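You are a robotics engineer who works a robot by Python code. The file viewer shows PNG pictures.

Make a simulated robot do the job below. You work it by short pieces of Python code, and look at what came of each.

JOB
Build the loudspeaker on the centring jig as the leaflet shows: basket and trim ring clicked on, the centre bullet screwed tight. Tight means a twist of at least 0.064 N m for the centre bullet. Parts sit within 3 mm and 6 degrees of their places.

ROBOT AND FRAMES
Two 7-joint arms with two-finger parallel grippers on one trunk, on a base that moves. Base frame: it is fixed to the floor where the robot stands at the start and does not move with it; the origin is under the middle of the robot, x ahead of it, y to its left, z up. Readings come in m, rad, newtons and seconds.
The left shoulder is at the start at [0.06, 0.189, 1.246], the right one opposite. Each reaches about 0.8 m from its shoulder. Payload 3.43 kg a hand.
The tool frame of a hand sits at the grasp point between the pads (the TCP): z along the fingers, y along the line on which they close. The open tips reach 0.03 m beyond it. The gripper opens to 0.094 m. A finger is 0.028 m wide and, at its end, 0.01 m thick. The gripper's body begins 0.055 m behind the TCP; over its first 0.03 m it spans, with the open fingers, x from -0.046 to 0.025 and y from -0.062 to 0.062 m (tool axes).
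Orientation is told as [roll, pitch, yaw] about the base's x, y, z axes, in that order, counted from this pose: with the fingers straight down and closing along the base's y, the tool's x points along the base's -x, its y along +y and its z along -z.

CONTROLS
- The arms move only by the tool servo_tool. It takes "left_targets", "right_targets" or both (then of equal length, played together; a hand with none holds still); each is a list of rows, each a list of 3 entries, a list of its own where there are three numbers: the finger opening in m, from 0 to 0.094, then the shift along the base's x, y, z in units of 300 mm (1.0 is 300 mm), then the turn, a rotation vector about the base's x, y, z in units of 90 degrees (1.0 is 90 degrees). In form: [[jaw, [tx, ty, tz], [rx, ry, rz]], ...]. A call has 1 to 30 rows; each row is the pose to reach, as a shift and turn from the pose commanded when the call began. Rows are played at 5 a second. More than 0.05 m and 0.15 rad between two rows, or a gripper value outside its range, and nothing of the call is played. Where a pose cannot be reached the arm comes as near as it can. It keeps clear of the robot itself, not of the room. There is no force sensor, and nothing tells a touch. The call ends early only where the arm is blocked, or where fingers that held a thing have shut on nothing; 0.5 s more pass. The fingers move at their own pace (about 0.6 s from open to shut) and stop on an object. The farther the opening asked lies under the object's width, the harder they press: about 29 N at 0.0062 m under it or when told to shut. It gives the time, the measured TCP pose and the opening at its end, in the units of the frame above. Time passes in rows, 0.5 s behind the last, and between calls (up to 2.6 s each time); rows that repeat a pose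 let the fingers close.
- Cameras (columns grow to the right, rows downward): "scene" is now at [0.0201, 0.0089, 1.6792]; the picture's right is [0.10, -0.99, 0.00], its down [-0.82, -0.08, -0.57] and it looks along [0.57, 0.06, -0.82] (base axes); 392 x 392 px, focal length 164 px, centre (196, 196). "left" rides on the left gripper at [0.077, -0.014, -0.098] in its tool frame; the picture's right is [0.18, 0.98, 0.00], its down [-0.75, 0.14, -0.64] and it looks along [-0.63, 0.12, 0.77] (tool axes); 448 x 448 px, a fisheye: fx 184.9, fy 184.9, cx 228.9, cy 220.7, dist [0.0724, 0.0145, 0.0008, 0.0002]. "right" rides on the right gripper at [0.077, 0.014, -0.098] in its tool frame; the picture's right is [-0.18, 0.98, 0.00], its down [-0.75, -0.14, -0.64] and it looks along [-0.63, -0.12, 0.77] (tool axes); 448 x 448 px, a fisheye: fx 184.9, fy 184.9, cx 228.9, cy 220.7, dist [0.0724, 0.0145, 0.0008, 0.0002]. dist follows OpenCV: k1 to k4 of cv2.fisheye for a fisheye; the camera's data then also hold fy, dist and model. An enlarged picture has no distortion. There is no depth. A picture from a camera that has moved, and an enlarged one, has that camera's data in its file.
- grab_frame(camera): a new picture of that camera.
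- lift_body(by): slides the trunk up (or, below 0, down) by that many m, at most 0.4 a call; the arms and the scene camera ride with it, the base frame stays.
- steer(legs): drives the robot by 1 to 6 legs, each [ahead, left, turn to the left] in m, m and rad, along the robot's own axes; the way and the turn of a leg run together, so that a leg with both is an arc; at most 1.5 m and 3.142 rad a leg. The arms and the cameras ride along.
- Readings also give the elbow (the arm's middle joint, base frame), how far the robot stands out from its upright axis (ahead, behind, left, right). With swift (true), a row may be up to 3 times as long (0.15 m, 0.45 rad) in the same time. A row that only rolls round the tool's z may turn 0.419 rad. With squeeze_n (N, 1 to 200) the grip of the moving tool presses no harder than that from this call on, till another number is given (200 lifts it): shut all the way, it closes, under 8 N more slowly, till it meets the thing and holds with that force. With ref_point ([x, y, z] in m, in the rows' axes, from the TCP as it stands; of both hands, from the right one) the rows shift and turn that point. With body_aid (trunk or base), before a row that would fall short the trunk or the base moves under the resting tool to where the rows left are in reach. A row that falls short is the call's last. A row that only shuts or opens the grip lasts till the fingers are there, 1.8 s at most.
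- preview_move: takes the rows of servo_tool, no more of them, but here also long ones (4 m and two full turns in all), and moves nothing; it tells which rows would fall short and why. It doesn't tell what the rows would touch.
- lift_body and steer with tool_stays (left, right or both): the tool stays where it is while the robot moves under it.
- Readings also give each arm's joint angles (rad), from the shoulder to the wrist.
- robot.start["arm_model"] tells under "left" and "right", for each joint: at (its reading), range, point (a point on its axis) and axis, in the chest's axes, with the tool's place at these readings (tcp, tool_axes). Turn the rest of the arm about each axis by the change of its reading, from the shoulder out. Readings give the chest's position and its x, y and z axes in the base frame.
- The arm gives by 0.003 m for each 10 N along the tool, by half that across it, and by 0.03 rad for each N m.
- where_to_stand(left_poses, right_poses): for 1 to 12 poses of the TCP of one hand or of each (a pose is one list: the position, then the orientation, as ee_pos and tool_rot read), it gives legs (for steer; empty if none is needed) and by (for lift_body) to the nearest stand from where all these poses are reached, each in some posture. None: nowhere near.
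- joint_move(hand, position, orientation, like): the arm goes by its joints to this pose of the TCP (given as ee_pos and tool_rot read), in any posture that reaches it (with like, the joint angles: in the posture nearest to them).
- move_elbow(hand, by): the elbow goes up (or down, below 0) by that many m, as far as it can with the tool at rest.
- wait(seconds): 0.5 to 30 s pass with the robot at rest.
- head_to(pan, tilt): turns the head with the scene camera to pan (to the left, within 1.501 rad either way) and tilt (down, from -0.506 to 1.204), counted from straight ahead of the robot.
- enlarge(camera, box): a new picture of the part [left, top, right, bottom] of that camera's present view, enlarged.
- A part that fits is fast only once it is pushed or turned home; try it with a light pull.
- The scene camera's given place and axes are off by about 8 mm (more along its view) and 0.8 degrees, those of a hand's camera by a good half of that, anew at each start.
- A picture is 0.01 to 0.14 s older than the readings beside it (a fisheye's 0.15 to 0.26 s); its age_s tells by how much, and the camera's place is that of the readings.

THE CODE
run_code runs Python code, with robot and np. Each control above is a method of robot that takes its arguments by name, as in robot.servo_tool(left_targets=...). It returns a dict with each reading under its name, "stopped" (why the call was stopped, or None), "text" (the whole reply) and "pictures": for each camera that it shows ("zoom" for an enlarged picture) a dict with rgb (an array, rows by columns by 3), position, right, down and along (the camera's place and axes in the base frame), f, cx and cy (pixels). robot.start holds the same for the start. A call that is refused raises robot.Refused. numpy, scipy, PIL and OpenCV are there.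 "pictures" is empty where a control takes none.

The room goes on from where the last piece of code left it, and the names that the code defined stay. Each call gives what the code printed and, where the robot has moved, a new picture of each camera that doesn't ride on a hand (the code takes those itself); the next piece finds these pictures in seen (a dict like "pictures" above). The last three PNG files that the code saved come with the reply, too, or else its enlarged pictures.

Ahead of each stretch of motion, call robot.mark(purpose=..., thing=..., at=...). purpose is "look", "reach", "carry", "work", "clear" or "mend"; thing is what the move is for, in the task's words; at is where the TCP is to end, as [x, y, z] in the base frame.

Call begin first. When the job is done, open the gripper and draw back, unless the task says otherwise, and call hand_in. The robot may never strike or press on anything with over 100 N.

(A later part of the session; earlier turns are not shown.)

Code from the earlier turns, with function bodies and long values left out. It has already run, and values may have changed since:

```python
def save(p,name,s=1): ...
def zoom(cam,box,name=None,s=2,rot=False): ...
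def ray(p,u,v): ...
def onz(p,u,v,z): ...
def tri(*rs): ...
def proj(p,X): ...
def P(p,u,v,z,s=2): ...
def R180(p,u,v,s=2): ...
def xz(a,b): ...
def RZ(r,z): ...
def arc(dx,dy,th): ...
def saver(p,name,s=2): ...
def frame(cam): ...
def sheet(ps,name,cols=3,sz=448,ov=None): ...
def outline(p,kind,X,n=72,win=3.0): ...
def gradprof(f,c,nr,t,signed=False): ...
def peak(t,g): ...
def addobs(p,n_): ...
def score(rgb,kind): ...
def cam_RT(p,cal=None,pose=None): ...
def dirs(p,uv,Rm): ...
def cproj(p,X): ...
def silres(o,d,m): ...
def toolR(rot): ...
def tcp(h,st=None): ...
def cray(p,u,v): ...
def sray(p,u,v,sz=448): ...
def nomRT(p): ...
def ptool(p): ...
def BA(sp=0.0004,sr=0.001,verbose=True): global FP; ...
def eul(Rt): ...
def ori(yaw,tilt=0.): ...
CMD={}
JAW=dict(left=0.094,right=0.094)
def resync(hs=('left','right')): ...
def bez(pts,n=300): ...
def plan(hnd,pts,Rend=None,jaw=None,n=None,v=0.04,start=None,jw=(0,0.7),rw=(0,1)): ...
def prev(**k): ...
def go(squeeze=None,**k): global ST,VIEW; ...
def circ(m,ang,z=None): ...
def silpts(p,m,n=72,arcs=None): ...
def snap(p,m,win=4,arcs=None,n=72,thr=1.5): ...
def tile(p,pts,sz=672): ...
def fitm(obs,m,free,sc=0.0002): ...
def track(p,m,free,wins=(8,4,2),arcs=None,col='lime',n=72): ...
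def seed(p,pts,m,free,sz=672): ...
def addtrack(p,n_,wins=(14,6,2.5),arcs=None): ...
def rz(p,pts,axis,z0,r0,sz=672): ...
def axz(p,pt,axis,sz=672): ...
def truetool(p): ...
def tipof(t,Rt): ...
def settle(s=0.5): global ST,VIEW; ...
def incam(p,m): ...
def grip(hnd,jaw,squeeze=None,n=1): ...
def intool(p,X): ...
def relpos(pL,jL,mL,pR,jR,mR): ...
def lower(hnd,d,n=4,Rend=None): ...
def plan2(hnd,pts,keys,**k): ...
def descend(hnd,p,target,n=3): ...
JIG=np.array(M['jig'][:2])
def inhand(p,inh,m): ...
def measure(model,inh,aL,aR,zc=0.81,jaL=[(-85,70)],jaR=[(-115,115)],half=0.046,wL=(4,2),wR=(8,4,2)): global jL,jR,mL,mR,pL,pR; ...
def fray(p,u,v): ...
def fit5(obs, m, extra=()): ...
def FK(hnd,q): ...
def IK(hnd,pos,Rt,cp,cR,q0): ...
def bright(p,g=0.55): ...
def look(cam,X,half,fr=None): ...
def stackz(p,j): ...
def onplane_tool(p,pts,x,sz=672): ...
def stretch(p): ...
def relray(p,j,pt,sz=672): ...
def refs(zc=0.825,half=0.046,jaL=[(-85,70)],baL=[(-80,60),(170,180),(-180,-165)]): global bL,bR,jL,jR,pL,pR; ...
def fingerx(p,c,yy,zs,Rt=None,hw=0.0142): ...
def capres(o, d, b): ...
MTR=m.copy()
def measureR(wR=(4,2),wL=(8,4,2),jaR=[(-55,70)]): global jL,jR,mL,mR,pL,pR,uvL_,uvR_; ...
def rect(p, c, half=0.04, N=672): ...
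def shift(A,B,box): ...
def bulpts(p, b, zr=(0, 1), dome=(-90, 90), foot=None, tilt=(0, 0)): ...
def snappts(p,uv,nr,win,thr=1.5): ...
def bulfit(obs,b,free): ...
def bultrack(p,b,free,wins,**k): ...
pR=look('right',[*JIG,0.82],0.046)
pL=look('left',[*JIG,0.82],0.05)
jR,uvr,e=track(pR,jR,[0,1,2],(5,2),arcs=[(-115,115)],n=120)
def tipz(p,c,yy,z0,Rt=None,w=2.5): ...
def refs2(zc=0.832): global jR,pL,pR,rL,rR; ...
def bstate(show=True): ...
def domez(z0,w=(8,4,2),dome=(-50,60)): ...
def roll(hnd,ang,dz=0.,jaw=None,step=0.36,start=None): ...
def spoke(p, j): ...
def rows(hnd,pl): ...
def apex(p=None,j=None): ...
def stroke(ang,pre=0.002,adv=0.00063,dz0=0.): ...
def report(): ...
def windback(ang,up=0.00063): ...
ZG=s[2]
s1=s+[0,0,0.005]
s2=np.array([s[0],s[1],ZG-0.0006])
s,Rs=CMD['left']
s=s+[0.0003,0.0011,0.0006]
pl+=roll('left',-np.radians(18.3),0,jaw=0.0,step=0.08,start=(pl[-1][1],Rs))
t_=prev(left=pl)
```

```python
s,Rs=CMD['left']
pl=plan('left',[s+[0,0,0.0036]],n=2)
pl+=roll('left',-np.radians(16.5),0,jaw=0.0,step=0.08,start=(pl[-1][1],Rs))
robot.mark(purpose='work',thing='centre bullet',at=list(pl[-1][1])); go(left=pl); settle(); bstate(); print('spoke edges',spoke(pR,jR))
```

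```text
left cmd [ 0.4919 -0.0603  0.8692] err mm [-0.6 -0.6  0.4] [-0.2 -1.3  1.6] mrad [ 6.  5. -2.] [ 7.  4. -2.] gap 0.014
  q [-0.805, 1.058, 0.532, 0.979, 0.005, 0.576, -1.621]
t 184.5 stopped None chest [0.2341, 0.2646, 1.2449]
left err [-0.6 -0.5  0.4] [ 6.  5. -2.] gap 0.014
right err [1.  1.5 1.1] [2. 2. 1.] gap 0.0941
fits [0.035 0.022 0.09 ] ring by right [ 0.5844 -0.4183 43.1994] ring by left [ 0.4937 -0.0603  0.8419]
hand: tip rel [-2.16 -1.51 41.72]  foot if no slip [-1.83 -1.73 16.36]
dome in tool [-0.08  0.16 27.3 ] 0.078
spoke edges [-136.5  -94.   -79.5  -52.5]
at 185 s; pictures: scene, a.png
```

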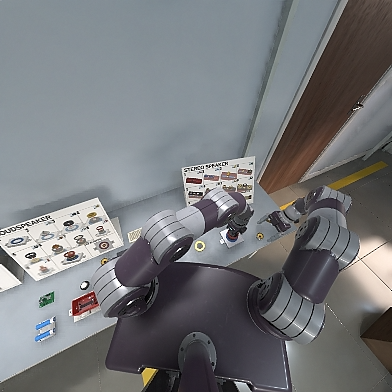

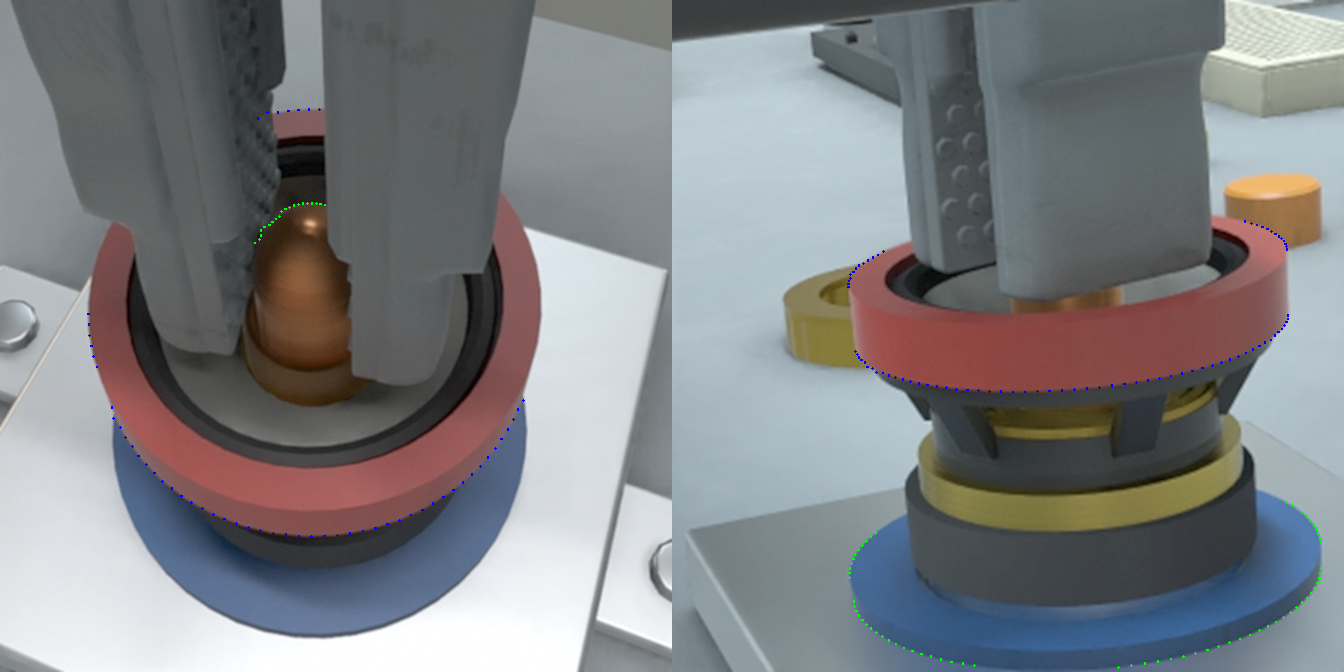

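```python
s,Rs=CMD['left']
pl=plan('left',[s+[0,0,-0.0036]],n=2)
robot.mark(purpose='work',thing='centre bullet',at=list(pl[-1][1]))
pl+=roll('left',-np.radians(25),0,jaw=0.0,step=0.1,start=(pl[-1][1],Rs))
go(left=pl); settle(); bstate(); print('spoke edges',spoke(pR,jR))
```

```text
left cmd [ 0.4919 -0.0603  0.8656] err mm [-0.2 -1.1  3.3] [ 0.6 -2.1  2.8] mrad [7. 0. 9.] [ 5. -1.  8.] gap 0.0135
  q [-0.806, 1.065, 0.527, 0.974, -0.002, 0.579, -2.042]
t 186.6 stopped None chest [0.2335, 0.2643, 1.2443]
left err [-0.2 -1.1  3.3] [7. 0. 7.] gap 0.0135
right err [1.  1.8 1.2] [2. 2. 1.] gap 0.0941
fits [0.027 0.02  0.072] ring by right [ 0.6231 -1.2026 43.1724] ring by left [ 0.4945 -0.062   0.8399]
hand: tip rel [-2.09 -0.72 41.32]  foot if no slip [-1.83 -0.91 15.96]
dome in tool [-0.08  0.16 26.48] 0.071
spoke edges [-146.5 -107.5  -93.   -57. ]
at 187 s; pictures: scene, a.png
```

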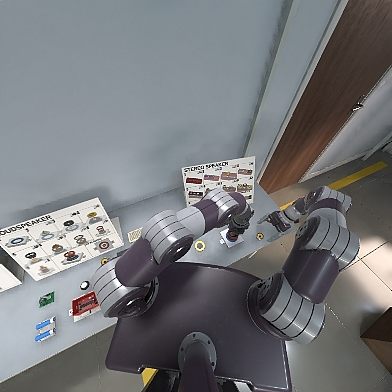

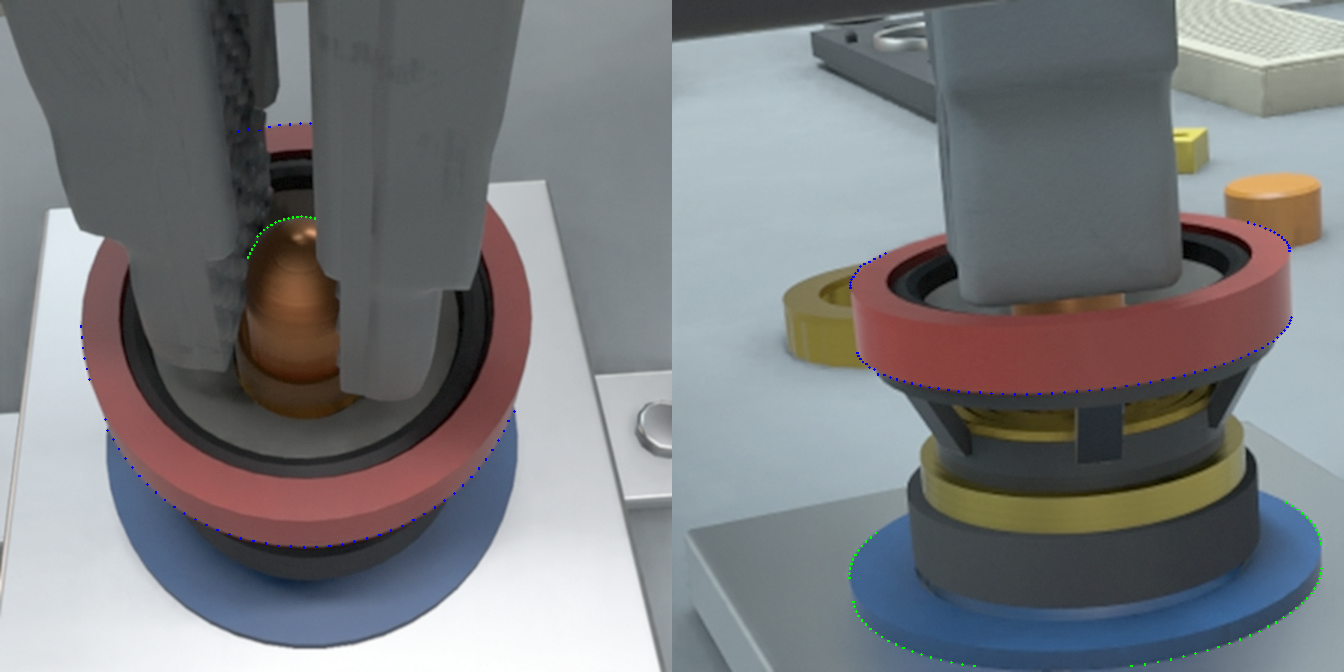

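```python
s,Rs=CMD['left']
pl=plan('left',[s+[0,0,0.0034]],n=2)
pl+=roll('left',-np.radians(49),0,jaw=0.0,step=0.2,start=(pl[-1][1],Rs))
t_=prev(left=pl); assert t_.startswith('every'),t_
robot.mark(purpose='work',thing='centre bullet',at=list(pl[-1][1])); go(left=pl); settle(); bstate(); print('spoke edges',spoke(pR,jR))
```

```text
left cmd [ 0.4919 -0.0603  0.869 ] err mm [ 0.9 -0.1  0.7] [-0.1 -1.1 -0.2] mrad [ 9.  0. -1.] [6. 1. 0.] gap 0.0135
  q [-0.805, 1.061, 0.527, 0.983, -0.002, 0.576, -2.904]
t 188.9 stopped None chest [0.2353, 0.2639, 1.2433]
left err [ 1.  -0.1  0.7] [ 8.  2. -1.] gap 0.0136
right err [1.1 1.5 1.1] [2. 2. 1.] gap 0.0941
fits [0.032 0.026 0.066] ring by right [ 0.6979 -1.6393 43.2768] ring by left [ 0.4933 -0.0626  0.8403]
hand: tip rel [-1.51  0.93 41.4 ]  foot if no slip [-1.31  0.88 16.04]
dome in tool [-0.08  0.16 26.8 ] 0.046
spoke edges [-138.   -95.5  -80.5  -53. ]
at 189 s; pictures: scene, a.png
```

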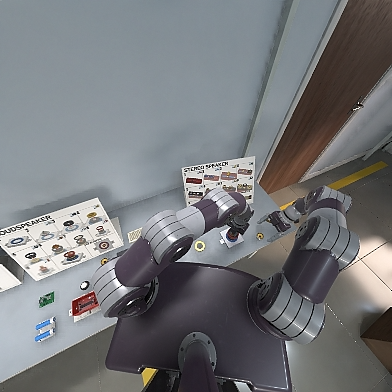

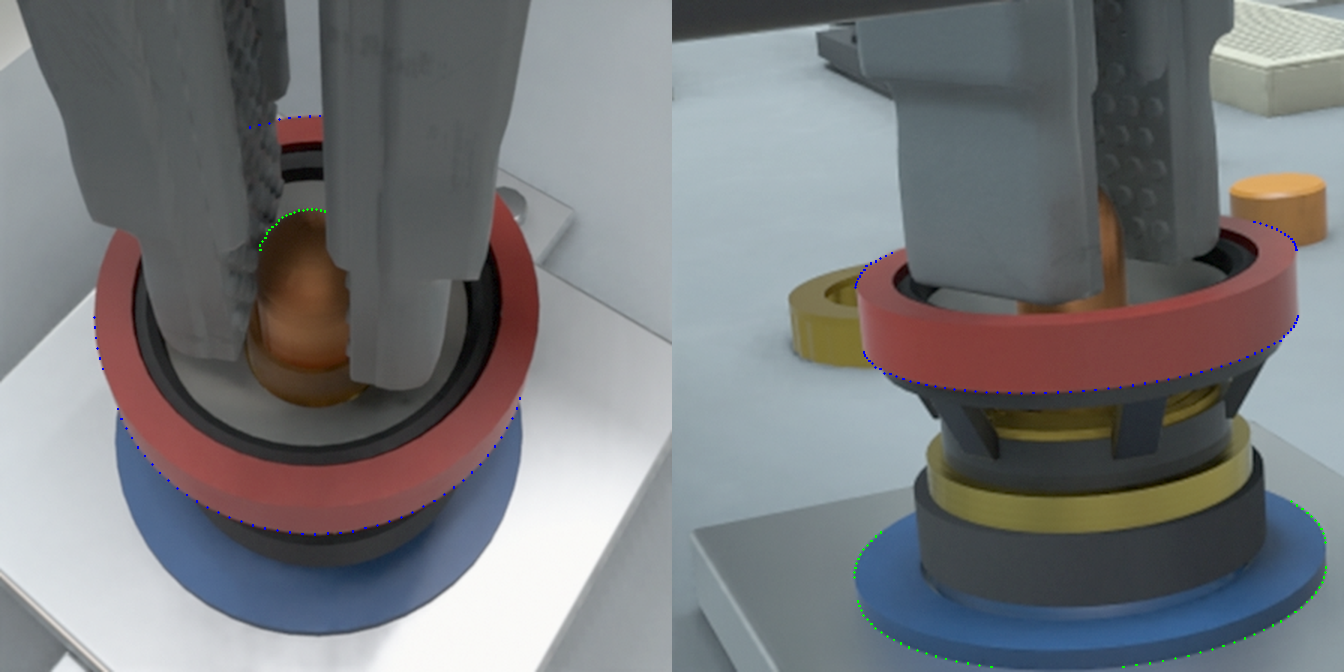

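```python
s,Rs=CMD['left']; s1=s+[0,0,0.001]; tg=np.array([0.51,0.06,0.97])
pl=[(0.0,s1,Rs),(0.0175,s1,Rs),(0.0175,s1+[0,0,0.006],Rs)]; JAW['left']=0.0175
pl+=plan('left',[s1+[0,0,0.08],tg],jaw=0.094,n=8,start=(pl[-1][1],Rs),jw=(0.15,1))
t_=prev(left=pl); assert t_.startswith('every'),t_
robot.mark(purpose='clear',thing='centre bullet',at=list(tg)); go(left=pl); settle()
pR=look('right',[*JIG,0.825],0.048); pS=look('scene',[*JIG,0.83],0.06)
jR,uvr,e0=track(pR,jR,[0,1,2],(10,5,2),arcs=[(-115,115)],n=120)
rR,uv,e2=track(pR,np.r_[jR[:2],jR[2]+0.0428,MTR[3:]],[0,1,2],(8,3,2),arcs=[(-150,150)],n=120,col='blue'); print('ring',(rR-jR)[:3]*1000,fit5([(pR,uv,(0,*MTR[3:]))],rR)[1:],stackz(pR,jR),'apex',apex()[0],spoke(pR,jR))
pR['ov']=[]
fl=frame('left');fl['cam']='left'; zs=zoom('scene',[100,160,290,300]); zs['cam']='scene'
sheet([rect(pR,jR[:3]+[0,0,0.025],0.045),pS,fl,zs],'a.png',cols=2,sz=672)
```

```text
left cmd [0.51 0.06 0.97] err mm [ 0.5 -1.2  1. ] [ 1.2 -0.8 -0.4] mrad [ 1. -2. -0.] [-1. -2. -2.] gap 0.0942
  q [-0.679, 0.471, 0.73, 1.578, -0.005, 0.36, -3.028]
t 192.9 stopped None chest [0.2342, 0.2631, 1.2508]
left err [ 0.4 -1.3  0.9] [ 4. -3. -2.] gap 0.0942
right err [1.2 1.5 1. ] [-0.  4.  5.] gap 0.0941
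ring [ 0.6704 -1.4845 43.1034] (array([-0.0139,  0.011 ]), 0.036) {'mag underside': np.float64(2.01), 'top underside': np.float64(11.62)} apex 53.16 [-137.   -94.   -79.   -54.5]
at 193 s; pictures: scene, a.png
```

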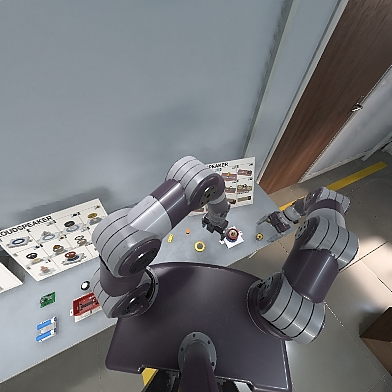

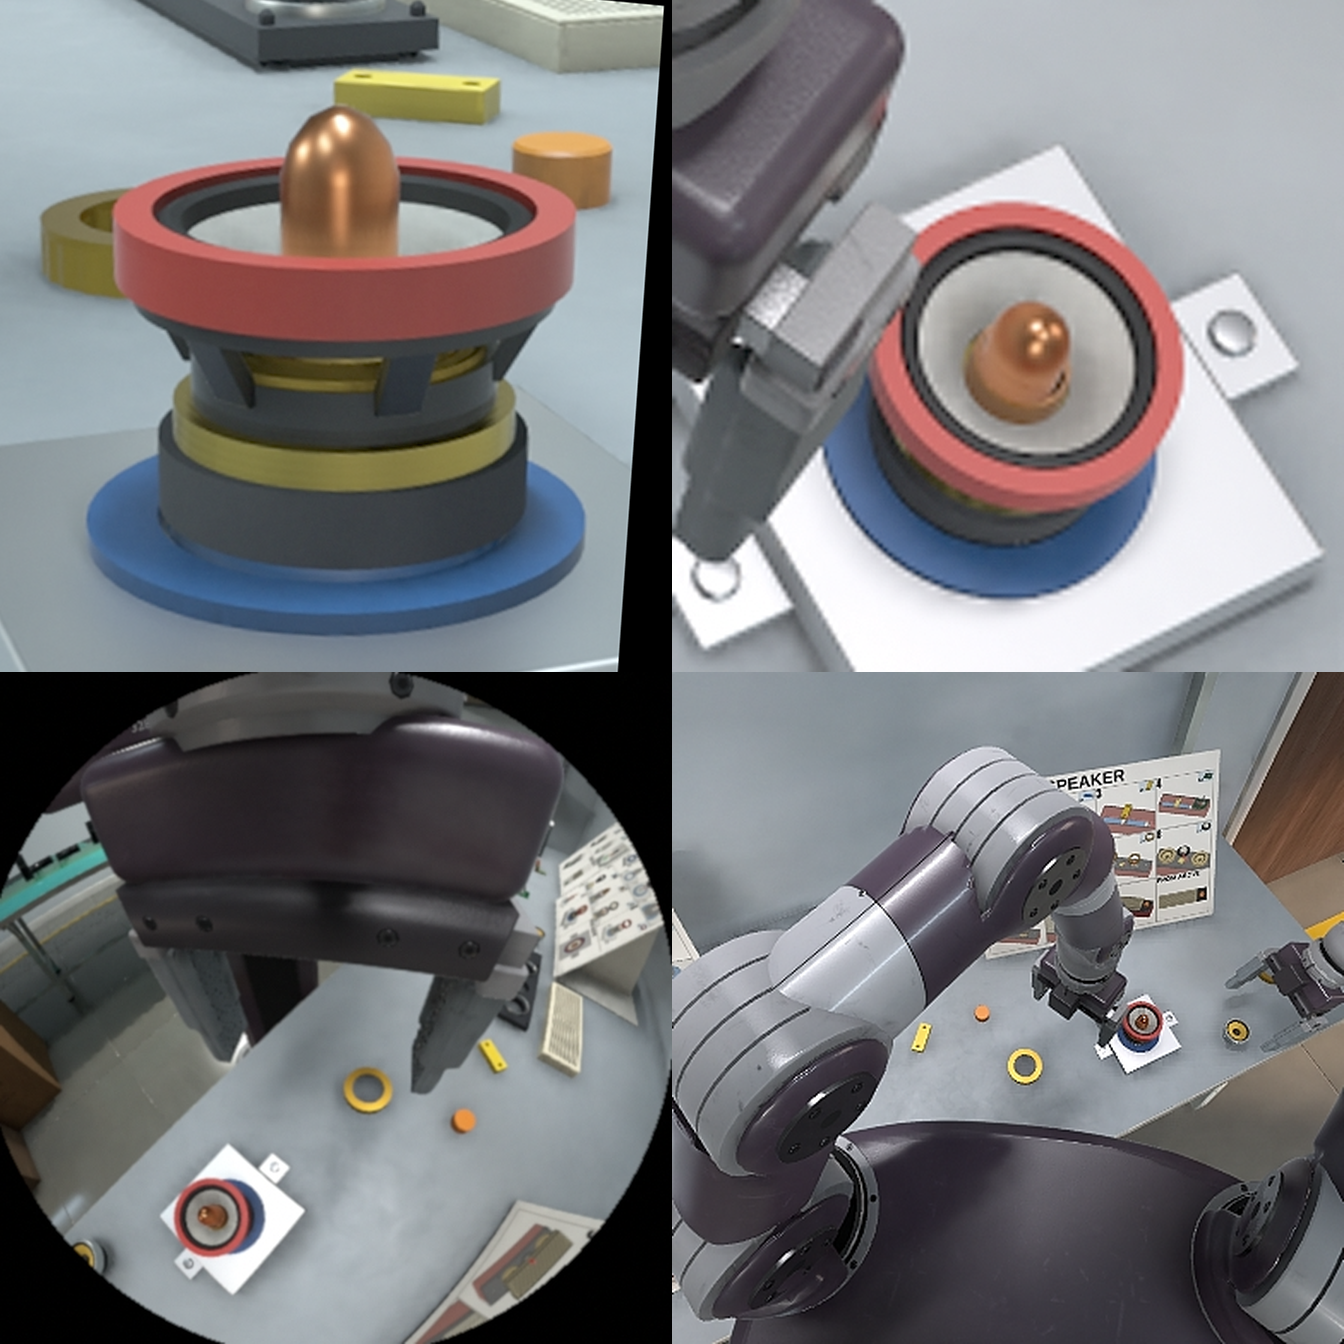

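Request:
hand_in()

```text
Handed in.
```

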